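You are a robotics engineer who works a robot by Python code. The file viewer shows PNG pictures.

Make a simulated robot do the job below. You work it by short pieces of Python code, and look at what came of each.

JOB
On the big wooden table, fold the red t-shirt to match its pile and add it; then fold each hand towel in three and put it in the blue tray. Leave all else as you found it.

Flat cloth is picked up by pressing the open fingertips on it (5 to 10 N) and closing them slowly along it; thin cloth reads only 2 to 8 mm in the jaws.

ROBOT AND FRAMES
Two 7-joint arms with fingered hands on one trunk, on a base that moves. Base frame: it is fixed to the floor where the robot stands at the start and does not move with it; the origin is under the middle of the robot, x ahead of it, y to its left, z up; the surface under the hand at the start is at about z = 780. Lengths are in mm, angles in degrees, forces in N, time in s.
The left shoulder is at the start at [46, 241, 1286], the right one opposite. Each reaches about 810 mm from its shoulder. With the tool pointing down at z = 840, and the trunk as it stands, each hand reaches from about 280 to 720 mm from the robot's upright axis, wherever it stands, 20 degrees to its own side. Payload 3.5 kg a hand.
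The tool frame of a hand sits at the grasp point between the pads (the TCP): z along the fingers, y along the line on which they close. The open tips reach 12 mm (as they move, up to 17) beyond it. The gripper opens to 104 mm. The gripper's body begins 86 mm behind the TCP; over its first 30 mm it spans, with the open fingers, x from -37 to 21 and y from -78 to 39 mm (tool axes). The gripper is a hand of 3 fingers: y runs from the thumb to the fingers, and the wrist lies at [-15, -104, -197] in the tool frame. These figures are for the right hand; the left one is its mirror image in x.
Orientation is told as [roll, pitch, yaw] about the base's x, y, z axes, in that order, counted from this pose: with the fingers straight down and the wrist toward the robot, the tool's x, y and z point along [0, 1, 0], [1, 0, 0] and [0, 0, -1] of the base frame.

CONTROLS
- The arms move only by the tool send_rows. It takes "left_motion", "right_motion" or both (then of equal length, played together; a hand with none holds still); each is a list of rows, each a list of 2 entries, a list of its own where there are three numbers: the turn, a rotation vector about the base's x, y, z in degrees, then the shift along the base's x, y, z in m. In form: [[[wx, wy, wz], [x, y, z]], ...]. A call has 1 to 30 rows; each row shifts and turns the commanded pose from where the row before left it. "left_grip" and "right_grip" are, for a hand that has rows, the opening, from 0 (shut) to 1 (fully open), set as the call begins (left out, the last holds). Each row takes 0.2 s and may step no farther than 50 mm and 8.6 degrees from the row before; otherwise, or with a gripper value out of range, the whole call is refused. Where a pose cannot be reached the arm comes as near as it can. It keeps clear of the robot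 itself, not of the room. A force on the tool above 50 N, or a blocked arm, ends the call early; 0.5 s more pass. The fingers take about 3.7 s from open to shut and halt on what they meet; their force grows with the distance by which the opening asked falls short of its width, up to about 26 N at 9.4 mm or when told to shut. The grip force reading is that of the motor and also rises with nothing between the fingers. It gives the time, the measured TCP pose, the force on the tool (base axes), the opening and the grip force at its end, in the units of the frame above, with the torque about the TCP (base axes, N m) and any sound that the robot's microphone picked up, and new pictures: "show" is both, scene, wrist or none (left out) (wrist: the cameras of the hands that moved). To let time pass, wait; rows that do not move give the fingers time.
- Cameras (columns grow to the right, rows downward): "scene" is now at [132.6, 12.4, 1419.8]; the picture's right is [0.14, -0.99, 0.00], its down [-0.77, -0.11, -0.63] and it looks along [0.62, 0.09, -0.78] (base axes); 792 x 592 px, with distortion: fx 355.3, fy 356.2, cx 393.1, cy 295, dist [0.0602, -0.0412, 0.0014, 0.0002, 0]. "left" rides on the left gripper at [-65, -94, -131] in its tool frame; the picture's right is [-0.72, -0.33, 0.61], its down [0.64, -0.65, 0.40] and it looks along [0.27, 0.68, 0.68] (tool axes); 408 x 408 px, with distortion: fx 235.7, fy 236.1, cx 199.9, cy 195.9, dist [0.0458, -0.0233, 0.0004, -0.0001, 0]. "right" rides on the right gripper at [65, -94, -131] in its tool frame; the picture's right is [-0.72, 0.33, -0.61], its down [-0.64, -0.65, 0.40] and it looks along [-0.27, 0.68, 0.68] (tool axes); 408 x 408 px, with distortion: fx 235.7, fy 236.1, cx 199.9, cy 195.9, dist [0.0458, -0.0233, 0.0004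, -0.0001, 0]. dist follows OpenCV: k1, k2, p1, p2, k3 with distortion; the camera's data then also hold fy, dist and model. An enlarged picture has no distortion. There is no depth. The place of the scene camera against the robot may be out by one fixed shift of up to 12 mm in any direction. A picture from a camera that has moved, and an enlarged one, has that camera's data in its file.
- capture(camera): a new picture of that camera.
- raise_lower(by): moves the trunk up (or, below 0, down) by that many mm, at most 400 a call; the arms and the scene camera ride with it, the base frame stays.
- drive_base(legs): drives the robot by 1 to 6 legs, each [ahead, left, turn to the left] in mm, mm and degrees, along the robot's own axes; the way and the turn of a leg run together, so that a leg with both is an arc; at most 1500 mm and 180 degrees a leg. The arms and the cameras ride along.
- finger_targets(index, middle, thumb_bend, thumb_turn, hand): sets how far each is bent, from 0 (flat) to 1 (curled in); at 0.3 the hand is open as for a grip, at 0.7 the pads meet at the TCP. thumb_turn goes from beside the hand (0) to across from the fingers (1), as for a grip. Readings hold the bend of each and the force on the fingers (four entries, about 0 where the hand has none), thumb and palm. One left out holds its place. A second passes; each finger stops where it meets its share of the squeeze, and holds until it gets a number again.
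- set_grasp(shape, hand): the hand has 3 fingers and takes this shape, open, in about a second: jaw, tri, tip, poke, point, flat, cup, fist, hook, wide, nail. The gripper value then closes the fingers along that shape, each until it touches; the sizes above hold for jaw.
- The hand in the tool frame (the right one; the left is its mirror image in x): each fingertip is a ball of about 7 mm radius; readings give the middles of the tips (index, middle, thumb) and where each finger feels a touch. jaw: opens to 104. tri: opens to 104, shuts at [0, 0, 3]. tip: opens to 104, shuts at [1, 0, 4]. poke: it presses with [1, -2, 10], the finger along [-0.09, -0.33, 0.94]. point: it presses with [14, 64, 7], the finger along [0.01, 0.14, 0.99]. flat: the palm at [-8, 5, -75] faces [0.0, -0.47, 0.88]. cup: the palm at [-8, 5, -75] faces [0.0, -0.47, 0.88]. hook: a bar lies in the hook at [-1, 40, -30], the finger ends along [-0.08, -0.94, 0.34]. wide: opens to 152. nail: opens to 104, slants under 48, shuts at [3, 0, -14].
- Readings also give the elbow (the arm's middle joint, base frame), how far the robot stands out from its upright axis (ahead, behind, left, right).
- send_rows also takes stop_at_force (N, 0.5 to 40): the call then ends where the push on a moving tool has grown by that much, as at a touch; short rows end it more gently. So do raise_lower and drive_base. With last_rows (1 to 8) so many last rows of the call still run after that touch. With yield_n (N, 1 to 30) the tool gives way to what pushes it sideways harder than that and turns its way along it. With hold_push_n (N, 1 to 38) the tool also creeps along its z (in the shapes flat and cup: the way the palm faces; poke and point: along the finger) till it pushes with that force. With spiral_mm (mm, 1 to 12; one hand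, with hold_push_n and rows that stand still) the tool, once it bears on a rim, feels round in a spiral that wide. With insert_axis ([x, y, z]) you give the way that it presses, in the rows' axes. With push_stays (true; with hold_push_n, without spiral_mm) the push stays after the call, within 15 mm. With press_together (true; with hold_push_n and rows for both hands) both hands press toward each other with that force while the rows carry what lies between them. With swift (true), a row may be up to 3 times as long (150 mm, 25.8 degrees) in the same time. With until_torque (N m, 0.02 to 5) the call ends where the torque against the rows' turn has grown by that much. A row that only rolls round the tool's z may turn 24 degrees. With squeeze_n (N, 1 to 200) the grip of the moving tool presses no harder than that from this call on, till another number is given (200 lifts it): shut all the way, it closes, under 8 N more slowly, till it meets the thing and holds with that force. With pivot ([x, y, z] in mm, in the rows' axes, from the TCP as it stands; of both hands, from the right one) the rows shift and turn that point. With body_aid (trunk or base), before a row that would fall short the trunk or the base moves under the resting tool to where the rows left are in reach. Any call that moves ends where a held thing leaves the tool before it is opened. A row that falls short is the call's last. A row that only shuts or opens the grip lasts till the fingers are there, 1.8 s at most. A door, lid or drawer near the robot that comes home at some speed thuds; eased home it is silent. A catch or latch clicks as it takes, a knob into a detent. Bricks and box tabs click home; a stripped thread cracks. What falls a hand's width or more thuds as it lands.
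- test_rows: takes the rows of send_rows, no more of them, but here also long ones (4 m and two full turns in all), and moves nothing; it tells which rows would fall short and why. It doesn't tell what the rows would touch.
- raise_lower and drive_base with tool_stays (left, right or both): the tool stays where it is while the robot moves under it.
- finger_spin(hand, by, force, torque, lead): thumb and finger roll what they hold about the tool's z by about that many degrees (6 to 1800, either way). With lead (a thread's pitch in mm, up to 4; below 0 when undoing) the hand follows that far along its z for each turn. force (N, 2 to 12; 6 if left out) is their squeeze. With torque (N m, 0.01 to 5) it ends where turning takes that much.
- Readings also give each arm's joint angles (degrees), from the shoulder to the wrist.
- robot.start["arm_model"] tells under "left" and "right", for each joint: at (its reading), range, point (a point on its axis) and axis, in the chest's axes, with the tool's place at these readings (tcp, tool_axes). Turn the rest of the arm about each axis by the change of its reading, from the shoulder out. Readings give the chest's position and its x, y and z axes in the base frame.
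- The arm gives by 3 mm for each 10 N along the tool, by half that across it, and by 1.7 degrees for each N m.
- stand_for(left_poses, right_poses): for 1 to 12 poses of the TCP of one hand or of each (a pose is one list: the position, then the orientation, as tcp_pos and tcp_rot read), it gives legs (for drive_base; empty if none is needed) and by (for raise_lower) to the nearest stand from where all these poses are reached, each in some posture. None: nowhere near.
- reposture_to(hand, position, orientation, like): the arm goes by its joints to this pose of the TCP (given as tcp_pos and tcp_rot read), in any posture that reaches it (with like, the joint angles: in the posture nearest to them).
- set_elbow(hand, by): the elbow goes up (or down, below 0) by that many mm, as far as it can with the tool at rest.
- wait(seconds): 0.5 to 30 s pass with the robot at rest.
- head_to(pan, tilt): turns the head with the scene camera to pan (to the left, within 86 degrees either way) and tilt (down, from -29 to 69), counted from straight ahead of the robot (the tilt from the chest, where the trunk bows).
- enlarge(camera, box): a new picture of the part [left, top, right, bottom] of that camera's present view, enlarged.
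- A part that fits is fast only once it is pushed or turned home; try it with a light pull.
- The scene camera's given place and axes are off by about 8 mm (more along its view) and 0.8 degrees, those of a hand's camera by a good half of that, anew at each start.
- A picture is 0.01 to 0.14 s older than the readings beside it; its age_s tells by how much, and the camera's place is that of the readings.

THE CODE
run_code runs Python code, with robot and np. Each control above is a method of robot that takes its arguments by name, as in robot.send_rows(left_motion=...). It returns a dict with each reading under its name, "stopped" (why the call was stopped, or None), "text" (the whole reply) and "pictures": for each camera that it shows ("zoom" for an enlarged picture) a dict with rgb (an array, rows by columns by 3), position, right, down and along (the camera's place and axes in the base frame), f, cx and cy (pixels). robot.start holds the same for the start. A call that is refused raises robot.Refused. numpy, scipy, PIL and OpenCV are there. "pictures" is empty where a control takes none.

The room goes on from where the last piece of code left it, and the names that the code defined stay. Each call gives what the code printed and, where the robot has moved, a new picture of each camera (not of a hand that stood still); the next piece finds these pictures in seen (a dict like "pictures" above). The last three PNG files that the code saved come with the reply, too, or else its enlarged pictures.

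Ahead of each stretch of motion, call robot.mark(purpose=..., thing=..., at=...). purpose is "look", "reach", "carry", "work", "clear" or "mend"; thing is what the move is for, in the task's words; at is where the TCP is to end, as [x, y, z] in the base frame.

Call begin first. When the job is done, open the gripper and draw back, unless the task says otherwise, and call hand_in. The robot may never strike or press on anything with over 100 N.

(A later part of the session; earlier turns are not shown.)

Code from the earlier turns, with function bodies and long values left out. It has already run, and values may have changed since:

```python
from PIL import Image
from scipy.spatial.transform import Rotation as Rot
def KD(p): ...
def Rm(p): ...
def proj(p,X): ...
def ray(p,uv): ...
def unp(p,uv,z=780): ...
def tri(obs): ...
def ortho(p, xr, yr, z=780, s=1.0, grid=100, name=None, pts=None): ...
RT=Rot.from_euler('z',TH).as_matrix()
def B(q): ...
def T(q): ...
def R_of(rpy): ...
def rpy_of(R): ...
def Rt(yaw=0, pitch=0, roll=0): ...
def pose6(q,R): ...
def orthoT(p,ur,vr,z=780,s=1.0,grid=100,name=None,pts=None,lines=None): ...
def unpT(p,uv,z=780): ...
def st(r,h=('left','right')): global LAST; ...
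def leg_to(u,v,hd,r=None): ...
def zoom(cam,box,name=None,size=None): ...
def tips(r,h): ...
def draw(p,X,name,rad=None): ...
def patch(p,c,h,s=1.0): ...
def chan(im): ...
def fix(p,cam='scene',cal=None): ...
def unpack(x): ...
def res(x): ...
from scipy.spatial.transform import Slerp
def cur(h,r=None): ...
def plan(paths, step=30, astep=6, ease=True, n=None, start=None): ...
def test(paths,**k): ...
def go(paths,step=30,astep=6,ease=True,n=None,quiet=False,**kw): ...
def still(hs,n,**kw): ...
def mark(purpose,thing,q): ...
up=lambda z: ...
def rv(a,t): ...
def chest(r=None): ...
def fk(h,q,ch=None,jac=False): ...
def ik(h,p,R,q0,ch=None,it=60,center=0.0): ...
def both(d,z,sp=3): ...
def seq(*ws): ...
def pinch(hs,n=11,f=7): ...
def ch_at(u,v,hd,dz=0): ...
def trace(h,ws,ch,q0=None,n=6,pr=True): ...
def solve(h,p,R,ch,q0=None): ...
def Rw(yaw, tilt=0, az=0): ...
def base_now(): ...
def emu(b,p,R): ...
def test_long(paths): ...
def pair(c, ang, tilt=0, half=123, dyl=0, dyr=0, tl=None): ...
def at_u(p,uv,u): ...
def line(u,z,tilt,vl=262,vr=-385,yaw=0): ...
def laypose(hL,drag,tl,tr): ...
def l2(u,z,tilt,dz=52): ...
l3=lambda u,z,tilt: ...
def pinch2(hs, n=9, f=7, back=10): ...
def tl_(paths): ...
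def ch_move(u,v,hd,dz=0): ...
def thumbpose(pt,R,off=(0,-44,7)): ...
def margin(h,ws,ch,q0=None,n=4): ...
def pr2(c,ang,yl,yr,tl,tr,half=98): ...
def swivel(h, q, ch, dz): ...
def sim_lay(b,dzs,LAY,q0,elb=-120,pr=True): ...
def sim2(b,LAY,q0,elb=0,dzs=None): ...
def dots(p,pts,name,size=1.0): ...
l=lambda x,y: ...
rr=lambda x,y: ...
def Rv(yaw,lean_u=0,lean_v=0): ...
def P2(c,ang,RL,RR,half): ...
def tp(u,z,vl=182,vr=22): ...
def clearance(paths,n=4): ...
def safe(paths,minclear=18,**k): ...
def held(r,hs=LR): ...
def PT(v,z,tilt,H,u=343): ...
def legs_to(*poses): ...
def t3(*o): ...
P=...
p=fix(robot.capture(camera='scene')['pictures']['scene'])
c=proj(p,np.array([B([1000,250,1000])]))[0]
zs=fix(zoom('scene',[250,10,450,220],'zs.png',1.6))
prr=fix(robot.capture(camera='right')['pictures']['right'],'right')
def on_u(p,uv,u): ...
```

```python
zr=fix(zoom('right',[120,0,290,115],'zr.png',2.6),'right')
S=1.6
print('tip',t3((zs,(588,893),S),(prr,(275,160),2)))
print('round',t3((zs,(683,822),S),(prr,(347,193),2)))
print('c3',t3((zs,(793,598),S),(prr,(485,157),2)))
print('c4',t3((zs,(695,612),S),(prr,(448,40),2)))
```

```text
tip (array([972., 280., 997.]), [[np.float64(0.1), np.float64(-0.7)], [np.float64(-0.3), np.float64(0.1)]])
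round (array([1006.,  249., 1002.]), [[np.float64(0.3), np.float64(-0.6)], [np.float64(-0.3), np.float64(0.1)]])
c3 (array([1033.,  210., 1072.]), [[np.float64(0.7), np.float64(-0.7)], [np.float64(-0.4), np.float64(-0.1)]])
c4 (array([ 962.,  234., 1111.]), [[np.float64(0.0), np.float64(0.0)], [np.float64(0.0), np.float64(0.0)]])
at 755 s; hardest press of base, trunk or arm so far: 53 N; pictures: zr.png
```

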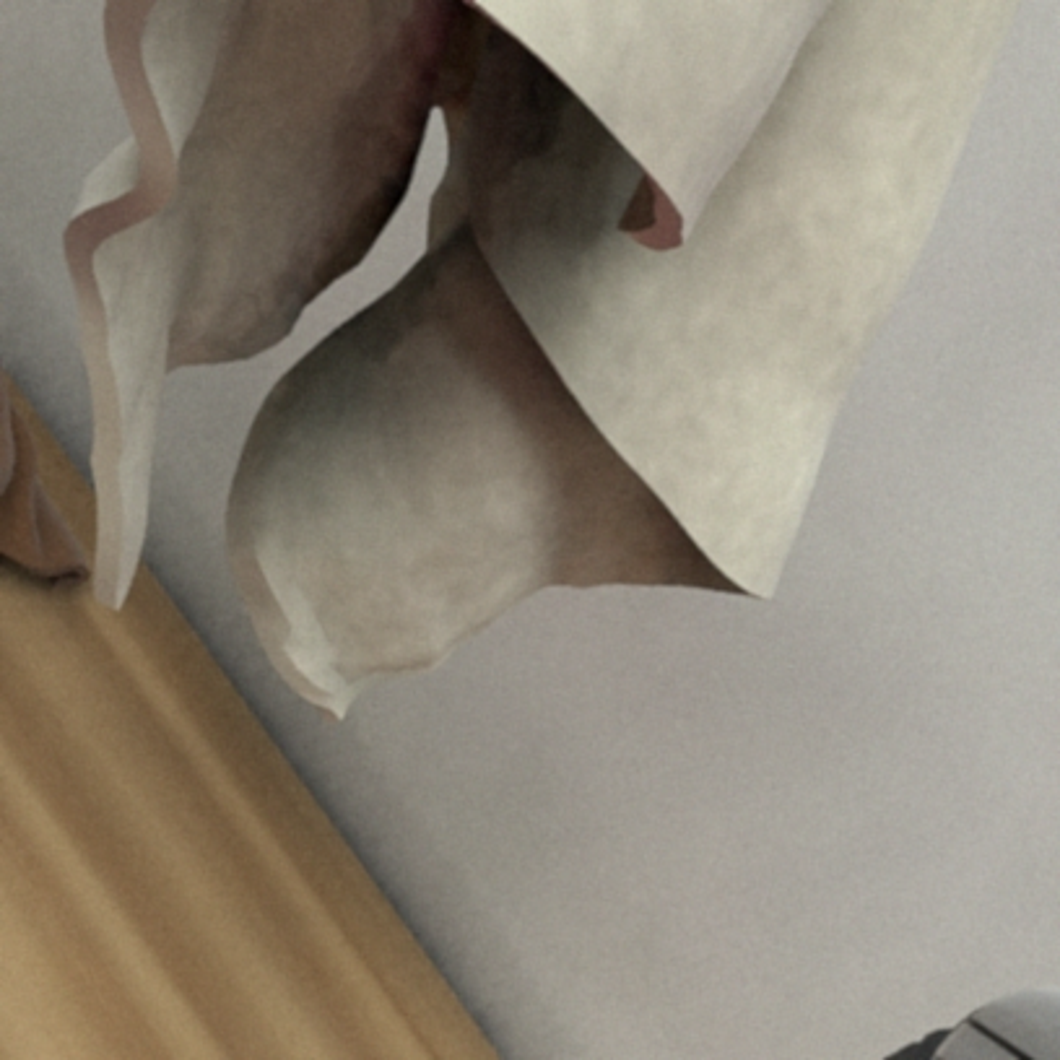

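```python
def epi(pa,uva,sa,pb,sb,us):
    o=T(pa['position']); d=T(ray(pa,np.array(uva)/sa)[0])
    return [(np.round(o+d*(u-o[0])/d[0]).tolist(),np.round(proj(pb,np.array([B(o+d*(u-o[0])/d[0])]))[0]*sb).tolist()) for u in us]
for uv in [(112,608),(75,235),(165,185),(170,365),(290,330),(230,520),(470,232),(545,588),(435,105)]:
    print(uv,epi(zr,uv,2.6,zs,1.6,(950,970,990,1010,1030)))
print(robot.start['arm_model']['right'] if False else [ (j['at'],j['range']) for j in robot.start['arm_model']['right']['joints']] if 'joints' in robot.start['arm_model']['right'] else robot.start['arm_model']['right'])
```

```text
(112, 608) [([950.0, 264.0, 1015.0], [619.0, 896.0]), ([970.0, 277.0, 1000.0], [593.0, 891.0]), ([990.0, 290.0, 984.0], [570.0, 887.0]), ([1010.0, 303.0, 968.0], [548.0, 883.0]), ([1030.0, 315.0, 952.0], [528.0, 879.0])]
(75, 235) [([950.0, 299.0, 1051.0], [497.0, 806.0]), ([970.0, 315.0, 1039.0], [463.0, 796.0]), ([990.0, 332.0, 1026.0], [431.0, 786.0]), ([1010.0, 348.0, 1014.0], [401.0, 777.0]), ([1030.0, 364.0, 1002.0], [374.0, 769.0])]
(165, 185) [([950.0, 289.0, 1067.0], [520.0, 763.0]), ([970.0, 305.0, 1057.0], [486.0, 750.0]), ([990.0, 320.0, 1046.0], [454.0, 737.0]), ([1010.0, 335.0, 1036.0], [425.0, 726.0]), ([1030.0, 351.0, 1025.0], [398.0, 715.0])]
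(170, 365) [([950.0, 276.0, 1051.0], [571.0, 808.0]), ([970.0, 290.0, 1039.0], [541.0, 797.0]), ([990.0, 304.0, 1027.0], [513.0, 788.0]), ([1010.0, 318.0, 1014.0], [487.0, 779.0]), ([1030.0, 332.0, 1002.0], [463.0, 771.0])]
(290, 330) [([950.0, 262.0, 1070.0], [608.0, 758.0]), ([970.0, 275.0, 1060.0], [579.0, 744.0]), ([990.0, 287.0, 1049.0], [552.0, 731.0]), ([1010.0, 300.0, 1039.0], [527.0, 720.0]), ([1030.0, 312.0, 1029.0], [504.0, 709.0])]
(230, 520) [([950.0, 255.0, 1044.0], [640.0, 828.0]), ([970.0, 267.0, 1031.0], [614.0, 819.0]), ([990.0, 279.0, 1018.0], [590.0, 810.0]), ([1010.0, 290.0, 1005.0], [568.0, 803.0]), ([1030.0, 302.0, 992.0], [547.0, 796.0])]
(470, 232) [([950.0, 248.0, 1098.0], [647.0, 678.0]), ([970.0, 259.0, 1091.0], [619.0, 658.0]), ([990.0, 270.0, 1083.0], [593.0, 640.0]), ([1010.0, 281.0, 1076.0], [568.0, 623.0]), ([1030.0, 292.0, 1068.0], [546.0, 608.0])]
(545, 588) [([950.0, 211.0, 1079.0], [777.0, 738.0]), ([970.0, 218.0, 1069.0], [758.0, 723.0]), ([990.0, 225.0, 1060.0], [740.0, 709.0]), ([1010.0, 233.0, 1050.0], [723.0, 696.0]), ([1030.0, 240.0, 1041.0], [707.0, 684.0])]
(435, 105) [([950.0, 261.0, 1104.0], [601.0, 660.0]), ([970.0, 273.0, 1097.0], [569.0, 639.0]), ([990.0, 286.0, 1090.0], [540.0, 620.0]), ([1010.0, 298.0, 1083.0], [512.0, 602.0]), ([1030.0, 310.0, 1076.0], [487.0, 585.0])]
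{'at': [83.23, 22.54, -105.36, 87.49, -139.26, 61.26, -95.13], 'range': [[-66.0, 170.0], [-23.0, 147.0], [-147.0, 147.0], [2.0, 144.0], [-164.0, 164.0], [-115.0, 115.0], [-172.0, 172.0]], 'point': [[20.0, -173.5, 0.0], [20.0, -240.5, 0.0], [103.0, -275.2, -9.8], [306.3, -330.6, -41.6], [365.6, -264.9, -72.1], [436.8, -99.7, -131.0], [472.9, -99.7, -172.5]], 'axis': [[0.0, -1.0, 0.0], [-0.1178, 0.0, -0.993], [0.9171, -0.3834, -0.1088], [0.2145, 0.2447, 0.9456], [0.3757, 0.8729, -0.3111], [-0.7509, 0.09, -0.6543], [0.6569, -0.0007, -0.754]], 'slides': [False, False, False, False, False, False, False], 'tcp': [554.9, -84.7, -320.3], 'tool_axes': [[0.0009, 1.0, -0.0001], [0.9975, -0.0009, 0.0709], [0.0709, -0.0002, -0.9975]]}
at 755 s; hardest press of base, trunk or arm so far: 53 N; pictures: none, as the robot has not moved
```

```python
def Rside(h,az,roll,tilt=90):
    # fingers toward az, palm down at roll 0; roll>0 turns the thumb/index side up (handshake)
    R=Rw(az,tilt,az); s=1 if h=='right' else -1
    z=R[:,2]; return Rot.from_rotvec(z*np.radians(roll)*s).as_matrix()@R
print(np.round(RT.T@Rside('right',0,63),2))
print(np.round(RT.T@Rside('left',0,63),2))
for az,g in ((15,(950,150,1018)),(30,(950,150,1018)),(40,(950,170,1018)),(30,(950,100,1018))):
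    R=Rside('right',az,63); z=T(R[:,2]); g=np.array(g,float)
    P={'right':[(g-z*70,R),(g,R)]}
    print(az,g,tl_(P),clearance(P)); trace('right',P['right'],chest())
```

```text
[[ 0.    0.    1.  ]
 [ 0.45 -0.89  0.  ]
 [ 0.89  0.45 -0.  ]]
[[-0.    0.    1.  ]
 [ 0.45  0.89  0.  ]
 [-0.89  0.45 -0.  ]]
15 [ 950.  150. 1018.] every row is in reach (116, 'right', 'table', array([544.,  48., 954.]))
    right [ 882.  132. 1018.] err 0 q [   2.   -5.  -38.   97. -110.  -58.  159.] elb [456. -17. 951.]
    right [ 950.  150. 1018.] err 0 q [ 19.  -4. -43.  82. -99. -65. 160.] elb [542. -18. 964.]
30 [ 950.  150. 1018.] every row is in reach (126, 'right', 'table', array([ 504., -132.,  961.]))
    right [ 889.  115. 1018.] err 0 q [-11. -22.  -9. 105.   9.  17.  34.] elb [399.  54. 976.]
    right [ 950.  150. 1018.] err 0 q [  3. -22. -10.  91.  26.  21.  17.] elb [465.  57. 972.]
40 [ 950.  170. 1018.] every row is in reach (124, 'right', 'table', array([552.,  43., 960.]))
    right [ 896.  125. 1018.] err 0 q [ -7. -16.  -9. 105. -14.  11.  65.] elb [413.  23. 963.]
    right [ 950.  170. 1018.] err 0 q [  4. -22.  -7.  91. -10.  14.  56.] elb [469.  55. 971.]
30 [ 950.  100. 1018.] every row is in reach (128, 'right', 'table', array([643.,  69., 962.]))
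    right [ 889.   65. 1018.] err 0 q [-11. -22.  -1. 109. -21.  14.  68.] elb [396.  50. 975.]
    right [ 950.  100. 1018.] err 0 q [  1. -22.  -2.  96.   3.  15.  42.] elb [458.  53. 970.]
at 755 s; hardest press of base, trunk or arm so far: 53 N; pictures: scene
```

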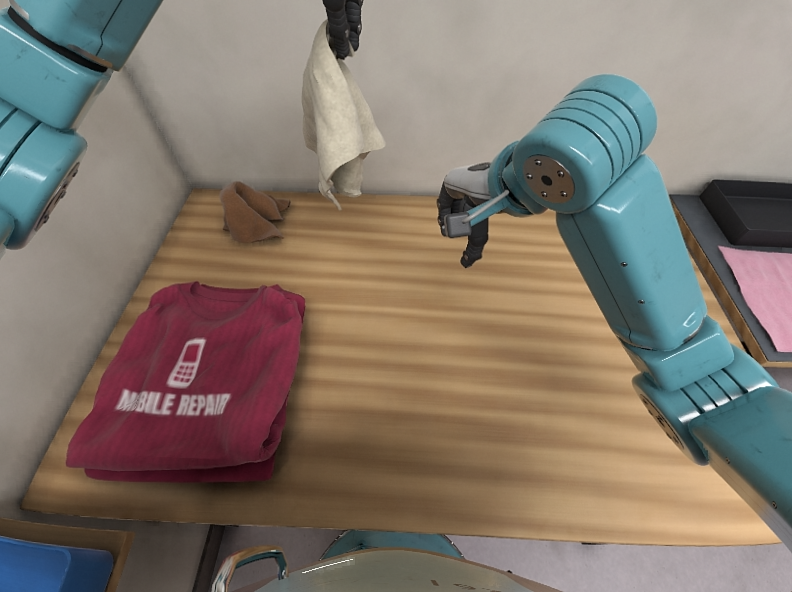

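```python
for az,roll,tilt,g in ((0,63,90,(972,290,1018)),(0,50,80,(972,290,1018)),(5,55,80,(972,220,1018)),(0,55,80,(972,160,1018)),(10,45,75,(972,290,1018))):
    R=Rside('right',az,roll,tilt); z=T(R[:,2]); g=np.array(g,float)
    P={'right':[(g-z*70,R),(g,R)]}
    print(az,roll,tilt,g,tl_(P),clearance(P)); trace('right',P['right'],chest(),n=12)
```

```text
0 63 90 [ 972.  290. 1018.] right hand would fall short: row 1, 2 (row 1: the arm would meet the robot's body; short by 18.0 mm and 11.0 degrees; no clear pos (62, 'right', 'pile', array([701., 342., 962.]))
    right [ 902.  290. 1018.] err 25 q [  46.  -22.  -87.   48.  -61. -110.  164.] elb [ 622.   87. 1047.]
    right [ 972.  290. 1018.] err 37 q [  55.  -22.  -91.   41.  -48. -101.  171.] elb [ 651.   89. 1076.]
0 50 80 [ 972.  290. 1018.] right hand would fall short: row 1, 2 (row 1: joint 6 at its end (1 is at the shoulder); short by 5.0 mm and 3.0 degrees; the last (83, 'right', 'pile', array([744., 335., 982.]))
    right [ 903.  290. 1030.] err 6 q [  50.  -22.  -89.   53.  -56. -111.  147.] elb [ 634.   88. 1059.]
    right [ 972.  290. 1018.] err 24 q [  57.  -22.  -94.   41.  -43. -102.  155.] elb [ 658.   89. 1084.]
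5 55 80 [ 972.  220. 1018.] every row is in reach (101, 'right', 'pile', array([759., 279., 981.]))
    right [ 903.  214. 1030.] err 0 q [ 22. -12. -55.  79. -94. -84. 138.] elb [548.  32. 979.]
    right [ 972.  220. 1018.] err 0 q [ 34. -16. -54.  60. -87. -82. 147.] elb [ 601.   50. 1010.]
0 55 80 [ 972.  160. 1018.] every row is in reach (117, 'right', 'table', array([519., -51., 955.]))
    right [ 903.  160. 1030.] err 0 q [ 19.  -8. -52.  86. -95. -84. 135.] elb [538.   8. 968.]
    right [ 972.  160. 1018.] err 0 q [ 30. -10. -50.  70. -88. -82. 144.] elb [591.  19. 993.]
10 45 75 [ 972.  290. 1018.] every row is in reach (92, 'right', 'pile', array([752., 315., 987.]))
    right [ 905.  278. 1036.] err 0 q [ 28. -15. -62.  74. -88. -81. 128.] elb [569.  50. 993.]
    right [ 972.  290. 1018.] err 0 q [ 39. -21. -60.  51. -83. -78. 141.] elb [ 611.   77. 1032.]
at 755 s; hardest press of base, trunk or arm so far: 53 N; pictures: scene
```

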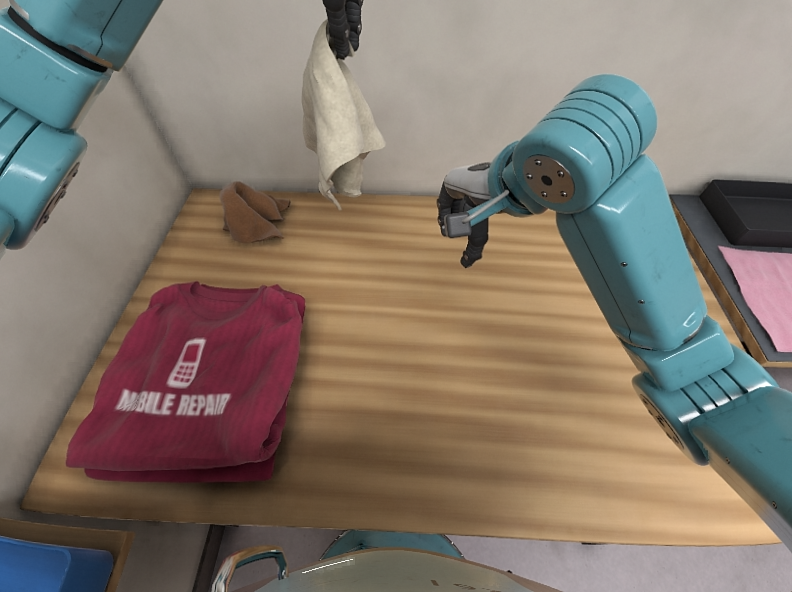

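```python
mark('reach','cream hand towel corner',(962,210,1028))
RG=Rside('right',8,55,82); zg=T(RG[:,2]); g=np.array([962,210,1028.])
P={'left':[((990,170,1226),None)],'right':[(g-zg*72,RG)]}
print(tl_(P),clearance(P))
r=safe(P,step=40,astep=8,right_grip=0.38)
p=fix(robot.capture(camera='scene')['pictures']['scene'])
c=proj(p,np.array([B(g)]))[0]; print(c)
zs=fix(zoom('scene',[c[0]-70,c[1]-60,c[0]+70,c[1]+45],'zs.png',1.4))
prr=fix(robot.capture(camera='right')['pictures']['right'],'right')
c=proj(prr,np.array([B(g)]))[0]; print(c)
zr=fix(zoom('right',[c[0]-85,c[1]-100,c[0]+85,c[1]+70],'zr.png',2.4),'right')
```

```text
every row is in reach (117, 'right', 'table', array([510., -44., 954.]))
t 758.6 stopped None base [335.9, 259.1, 16.0] T [386. 175.] chest [369.6, 271.0, 1253.0]
  left T [ 989.5  170.5 1226.2] rpyT [ 0.7 -4.  -9.8] F [ 0.5  0.6 -0.6] w 0.0 gf 25.7 ff [0.0, 0.0, 0.0, 0.0, 0.0, 0.0] 
     q [97.9, -1.7, -57.1, 64.3, 46.0, -91.8, 41.4] elb [ 732.  400. 1280.]
  right T [ 891.3  200.5 1038.3] rpyT [ 80.3 -34.4 -76.5] F [-0.  -0.9 -2. ] w 39.7 gf 0.0 ff [0.0, 0.0, 0.0, 0.0, 0.0, 0.0] 
     q [25.1, -4.4, -63.3, 87.2, -87.2, -88.0, 137.0] elb [565.  -7. 974.]
[383.69926548 199.843487  ]
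[151.65815257 264.40461814]
at 762 s; hardest press of base, trunk or arm so far: 53 N; pictures: scene, right, left, zs.png, zr.png
```

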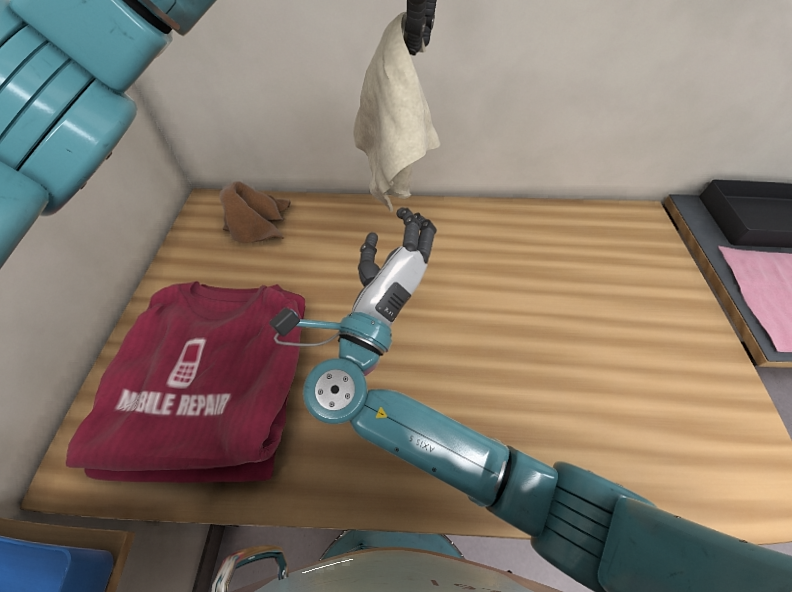

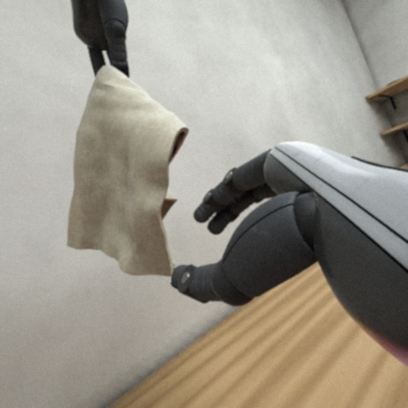

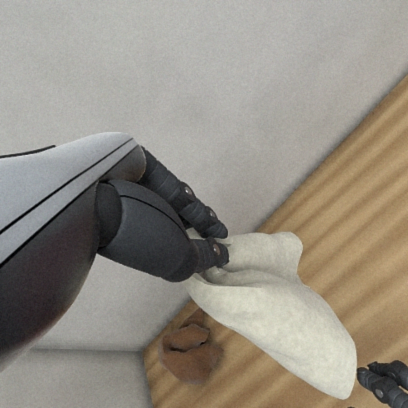

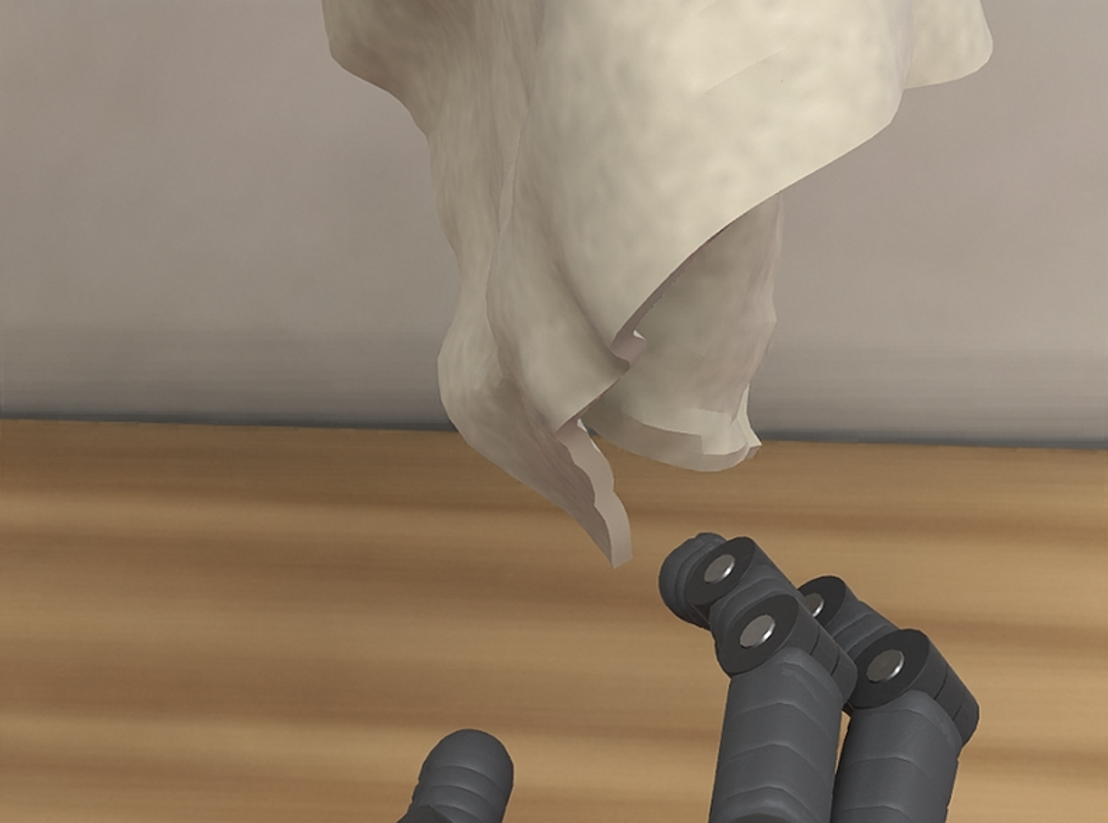

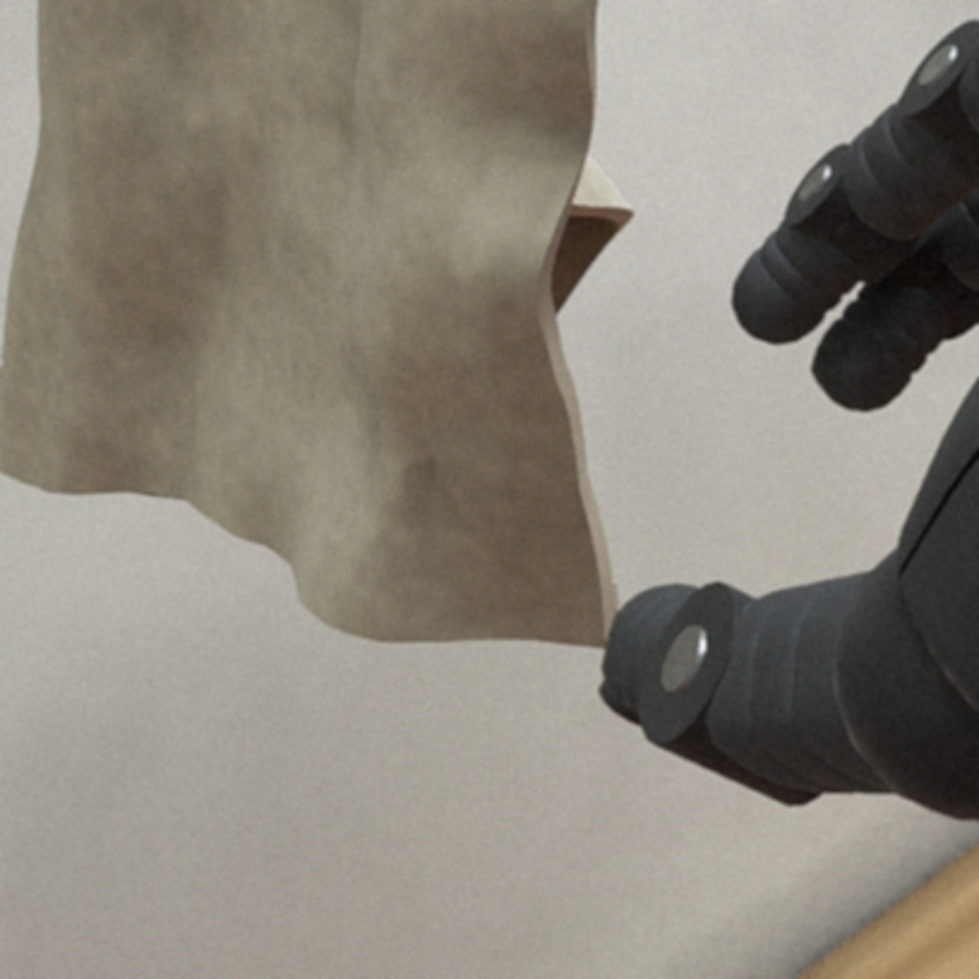

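```python
print('tip',t3((zs,(615,566),1.4),(zr,(608,648),2.4)))
print('kink',t3((zs,(560,428),1.4),(zr,(542,315),2.4)))
print('far',t3((zs,(445,400),1.4),(zr,(330,625),2.4)))
for uv in [(590,540),(500,640),(400,640),(545,580)]:
    print(uv,epi(zr,uv,2.4,zs,1.4,(945,955,965,975,985,995)))
```

```text
tip (array([ 953.,  199., 1013.]), [[np.float64(2.0), np.float64(2.0)], [np.float64(-1.9), np.float64(-0.5)]])
kink (array([ 927.,  206., 1066.]), [[np.float64(5.0), np.float64(4.3)], [np.float64(-4.4), np.float64(-1.0)]])
far (array([ 979.,  232., 1030.]), [[np.float64(3.3), np.float64(2.3)], [np.float64(-2.7), np.float64(-0.4)]])
(590, 540) [([945.0, 199.0, 1030.0], [612.0, 527.0]), ([955.0, 194.0, 1029.0], [640.0, 497.0]), ([965.0, 190.0, 1028.0], [668.0, 468.0]), ([975.0, 185.0, 1026.0], [694.0, 440.0]), ([985.0, 180.0, 1025.0], [721.0, 412.0]), ([995.0, 175.0, 1023.0], [746.0, 385.0])]
(500, 640) [([945.0, 218.0, 1022.0], [512.0, 559.0]), ([955.0, 214.0, 1020.0], [537.0, 531.0]), ([965.0, 210.0, 1018.0], [560.0, 503.0]), ([975.0, 206.0, 1017.0], [583.0, 476.0]), ([985.0, 202.0, 1015.0], [606.0, 450.0]), ([995.0, 198.0, 1013.0], [627.0, 425.0])]
(400, 640) [([945.0, 232.0, 1028.0], [436.0, 533.0]), ([955.0, 229.0, 1026.0], [458.0, 503.0]), ([965.0, 225.0, 1025.0], [479.0, 475.0]), ([975.0, 222.0, 1023.0], [499.0, 447.0]), ([985.0, 219.0, 1022.0], [520.0, 419.0]), ([995.0, 216.0, 1020.0], [539.0, 393.0])]
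(545, 580) [([945.0, 208.0, 1027.0], [563.0, 538.0]), ([955.0, 204.0, 1026.0], [589.0, 509.0]), ([965.0, 200.0, 1024.0], [615.0, 480.0]), ([975.0, 195.0, 1023.0], [640.0, 452.0]), ([985.0, 191.0, 1021.0], [664.0, 425.0]), ([995.0, 186.0, 1020.0], [688.0, 399.0])]
at 762 s; hardest press of base, trunk or arm so far: 53 N; pictures: none, as the robot has not moved
```

```python
g=np.array([955,210,1031.])
r=safe({'right':[(g,RG)]},step=22)
zr=fix(zoom('right',[110,160,280,330],'zr0.png',2),'right')
r=still(['right'],9,right_grip=0)
print(r['right_fingertips'])
zr=fix(zoom('right',[110,160,280,330],'zr.png',2),'right')
```

```text
t 763.2 stopped None base [335.9, 259.1, 16.0] T [386. 175.] chest [369.6, 270.9, 1253.2]
  right T [ 955.3  209.7 1030.6] rpyT [ 80.  -34.5 -76.3] F [ 0.3 -0.8 -2. ] w 39.7 gf 0.0 ff [0.0, 0.1, 0.0, 0.0, 0.0, 0.1] 
     q [41.1, -4.9, -71.3, 71.8, -71.0, -92.7, 146.5] elb [6.320e+02 1.000e+00 1.015e+03]
t 767.1 stopped None base [335.9, 259.1, 16.0] T [386. 175.] chest [369.6, 270.9, 1253.2]
  right T [ 955.2  209.8 1030.8] rpyT [ 80.  -35.  -76.3] F [ 0.1 -0.9 -1.9] w 0.0 gf 25.5 ff [0.1, 0.0, 0.0, 0.1, 0.0, 0.1] 
     q [41.1, -4.9, -71.4, 71.8, -71.2, -92.7, 146.2] elb [6.320e+02 1.000e+00 1.015e+03]
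[[6.3, 1.8, 3.9], [-10.3, 0.7, 3.1], [-0.6, -8.7, 1.9]]
at 767 s; hardest press of base, trunk or arm so far: 53 N; pictures: scene, right, zr0.png, zr.png
```

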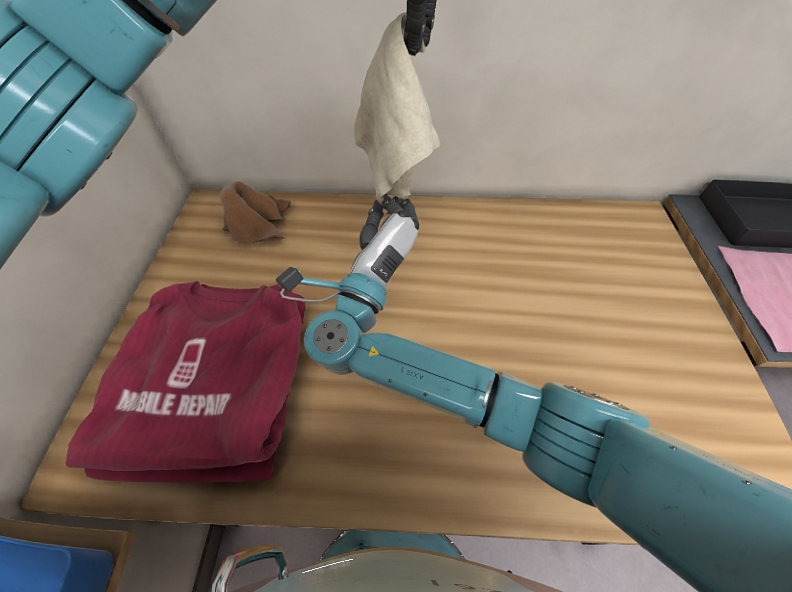

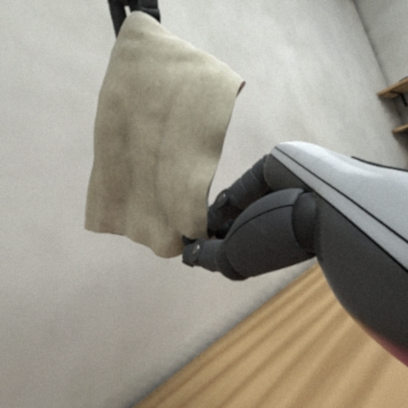

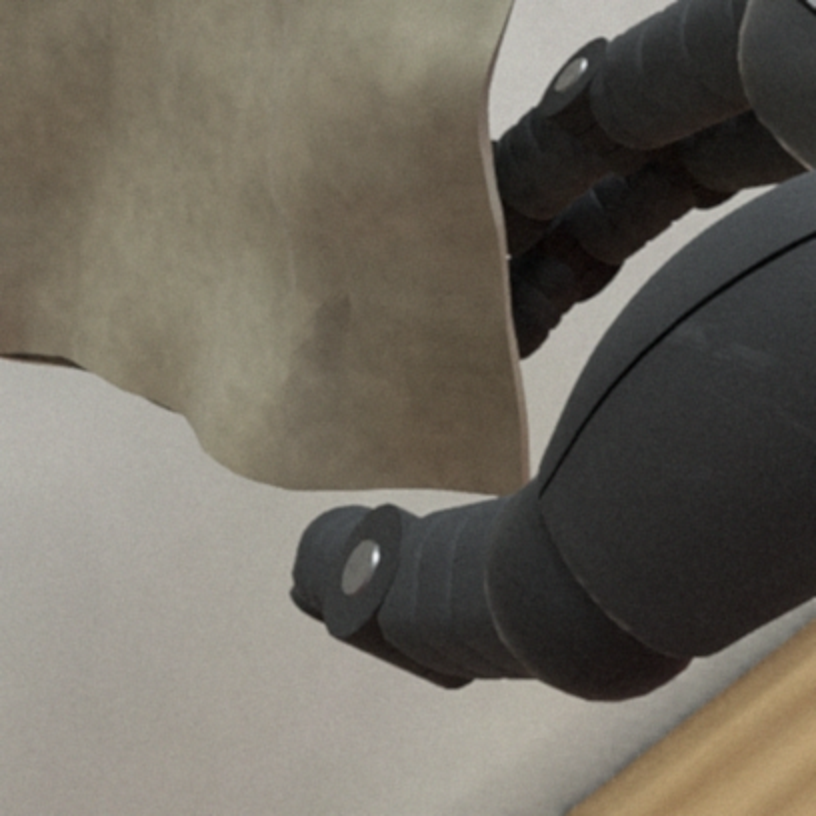

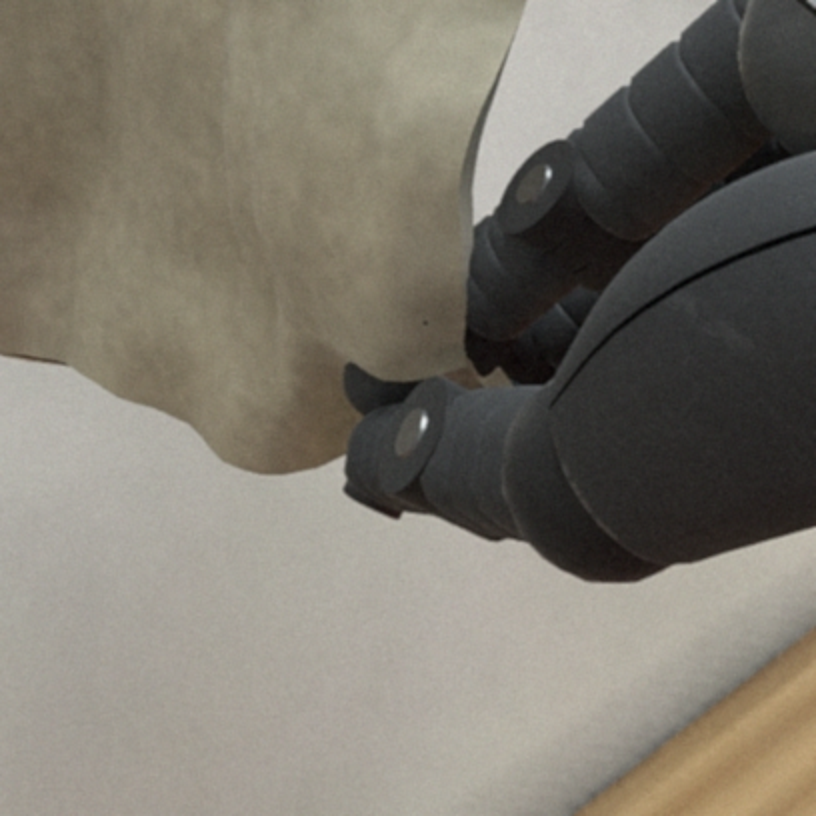

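```python
mark('work','cream hand towel',(960,30,1195))
sl=Slerp([0,1],Rot.from_matrix([RG,Rw(14,12,0)]))
P={'left':[((992,205,1222),Rw(-12,6,0)),((980,228,1205),Rw(-14,8,0)),((965,228,1190),Rw(-14,10,0))],
   'right':[((925,125,1068),sl(.35).as_matrix()),((945,50,1135),sl(.7).as_matrix()),((960,30,1195),Rw(14,12,0))]}
print([round(np.linalg.norm(np.array(a[0])-np.array(b[0]))) for a,b in zip(P['left'],P['right'])])
print(tl_(P),clearance(P))
r=safe(P,step=30,astep=7)
zs=fix(zoom('scene',[300,0,600,225],'zs.png',1.5))
```

```text
[186, 194, 198]
every row is in reach (158, 'right', 'table', array([ 624.,  -80., 1001.]))
t 770.8 stopped None base [335.9, 259.1, 16.0] T [386. 175.] chest [369.4, 270.8, 1253.7]
  left T [ 964.6  227.2 1190.3] rpyT [  2.7  -9.2 -14.1] F [ 0.2 -2.7  0.6] w 0.0 gf 25.8 ff [0.2, 0.1, 0.1, 0.0, 0.0, 0.0] 
     q [87.6, 13.5, -56.7, 90.6, 43.4, -92.3, 43.2] elb [ 726.  481. 1228.]
  right T [ 959.8   30.1 1195.3] rpyT [ -2.7 -11.3  14.3] F [ 0.2  2.3 -1.6] w 0.0 gf 25.7 ff [0.1, 0.1, 0.1, 0.1, 0.0, 0.0] 
     q [82.8, 37.6, -50.1, 106.8, 50.4, -91.5, 40.7] elb [ 712. -215. 1215.]
at 772 s; hardest press of base, trunk or arm so far: 53 N; pictures: scene, right, left, zs.png
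```

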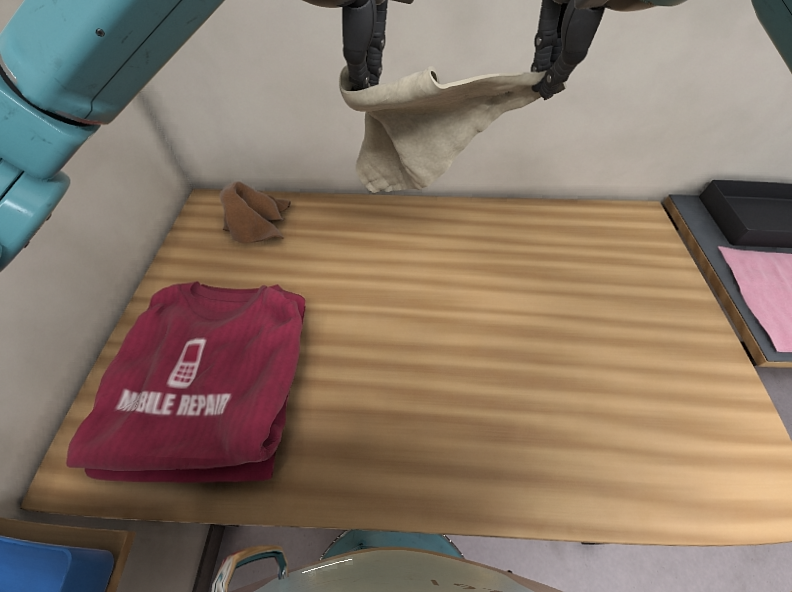

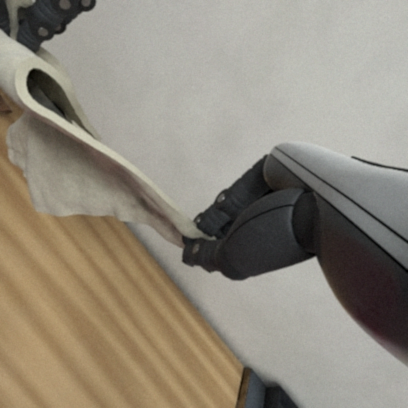

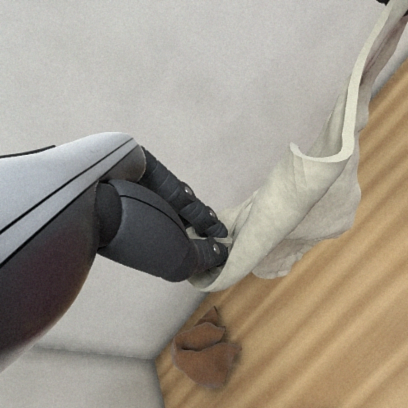

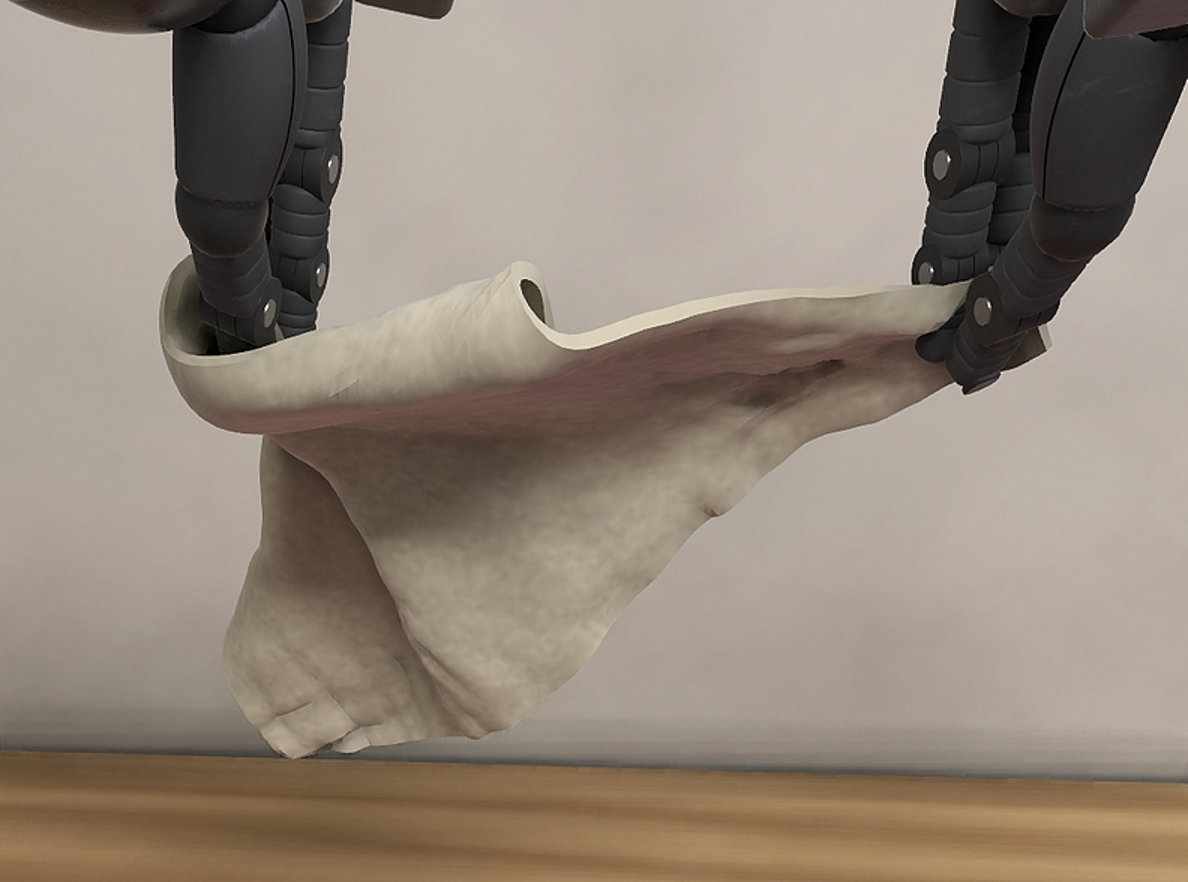

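```python
mark('clear','cream hand towel',(900,300,1215))
r=still(['left'],5,left_grip=0.4)
P={'left':[((960,245,1225),Rw(-14,10,0)),((905,300,1215),Rw(-14,25,0))]}
r=safe(P,step=30)
robot.wait(seconds=1)
p=fix(robot.capture(camera='scene')['pictures']['scene'])
zs=fix(zoom('scene',[340,40,680,295],'zs.png',1.5))
```

```text
t 774.0 stopped None base [335.9, 259.1, 16.0] T [386. 175.] chest [369.4, 270.9, 1253.7]
  left T [ 964.8  227.6 1190.2] rpyT [  2.8  -9.2 -14.2] F [0.4 0.7 0.3] w 43.1 gf 0.1 ff [0.0, 0.1, 0.0, 0.0, 0.0, 0.0] 
     q [87.6, 13.6, -56.7, 90.6, 43.5, -92.2, 43.1] elb [ 726.  481. 1228.]
t 776.4 stopped None base [335.9, 259.1, 16.0] T [386. 175.] chest [369.6, 270.9, 1253.1]
  left T [ 904.4  300.3 1214.9] rpyT [  6.5 -24.6 -15.7] F [ 0.2  0.1 -0.2] w 43.1 gf 0.1 ff [0.1, 0.0, 0.0, 0.0, 0.0, 0.0] 
     q [81.6, 32.6, -52.9, 123.2, 37.5, -93.5, 49.7] elb [ 687.  575. 1205.]
at 779 s; hardest press of base, trunk or arm so far: 53 N; pictures: scene, left, zs.png
```

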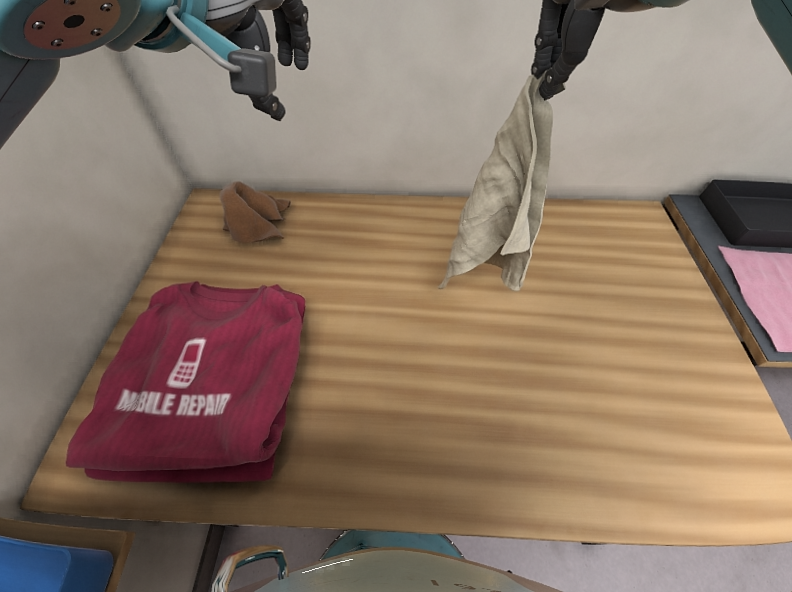

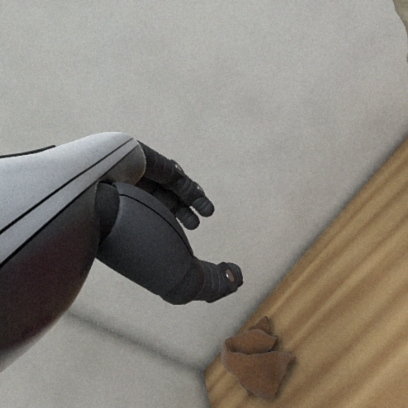

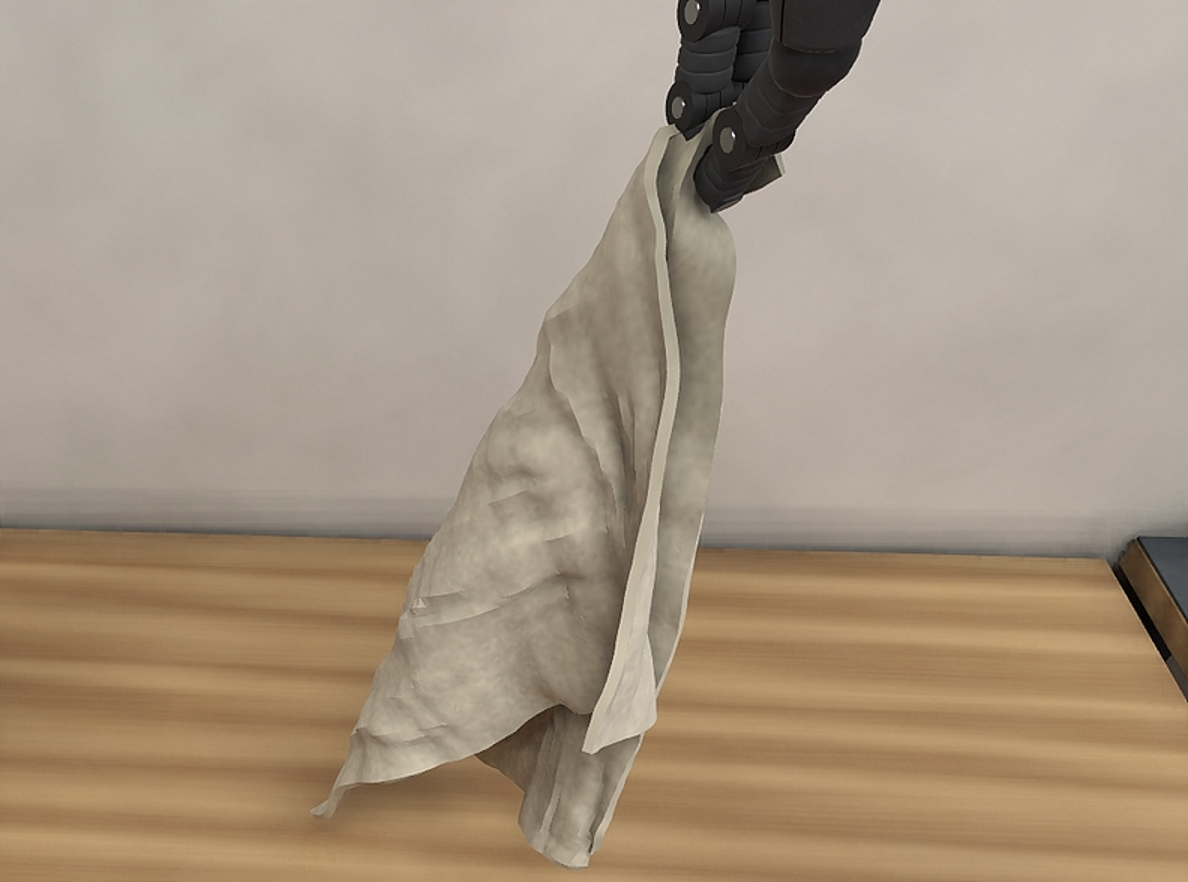

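```python
zs=fix(zoom('scene',[420,170,600,305],'zs.png',1.4))
prr=fix(robot.capture(camera='right')['pictures']['right'],'right')
Image.fromarray(prr['rgb']).resize((816,816),Image.BICUBIC).save('a.png')
zr=fix(zoom('right',[90,200,298,408],'zr.png',2.4),'right')
print(np.round(T(prr['position'])),np.round(T(p['position'])))
```

```text
[ 828.   72. 1301.] [ 540.  183. 1382.]
at 785 s; hardest press of base, trunk or arm so far: 53 N; pictures: zs.png, a.png, zr.png
```

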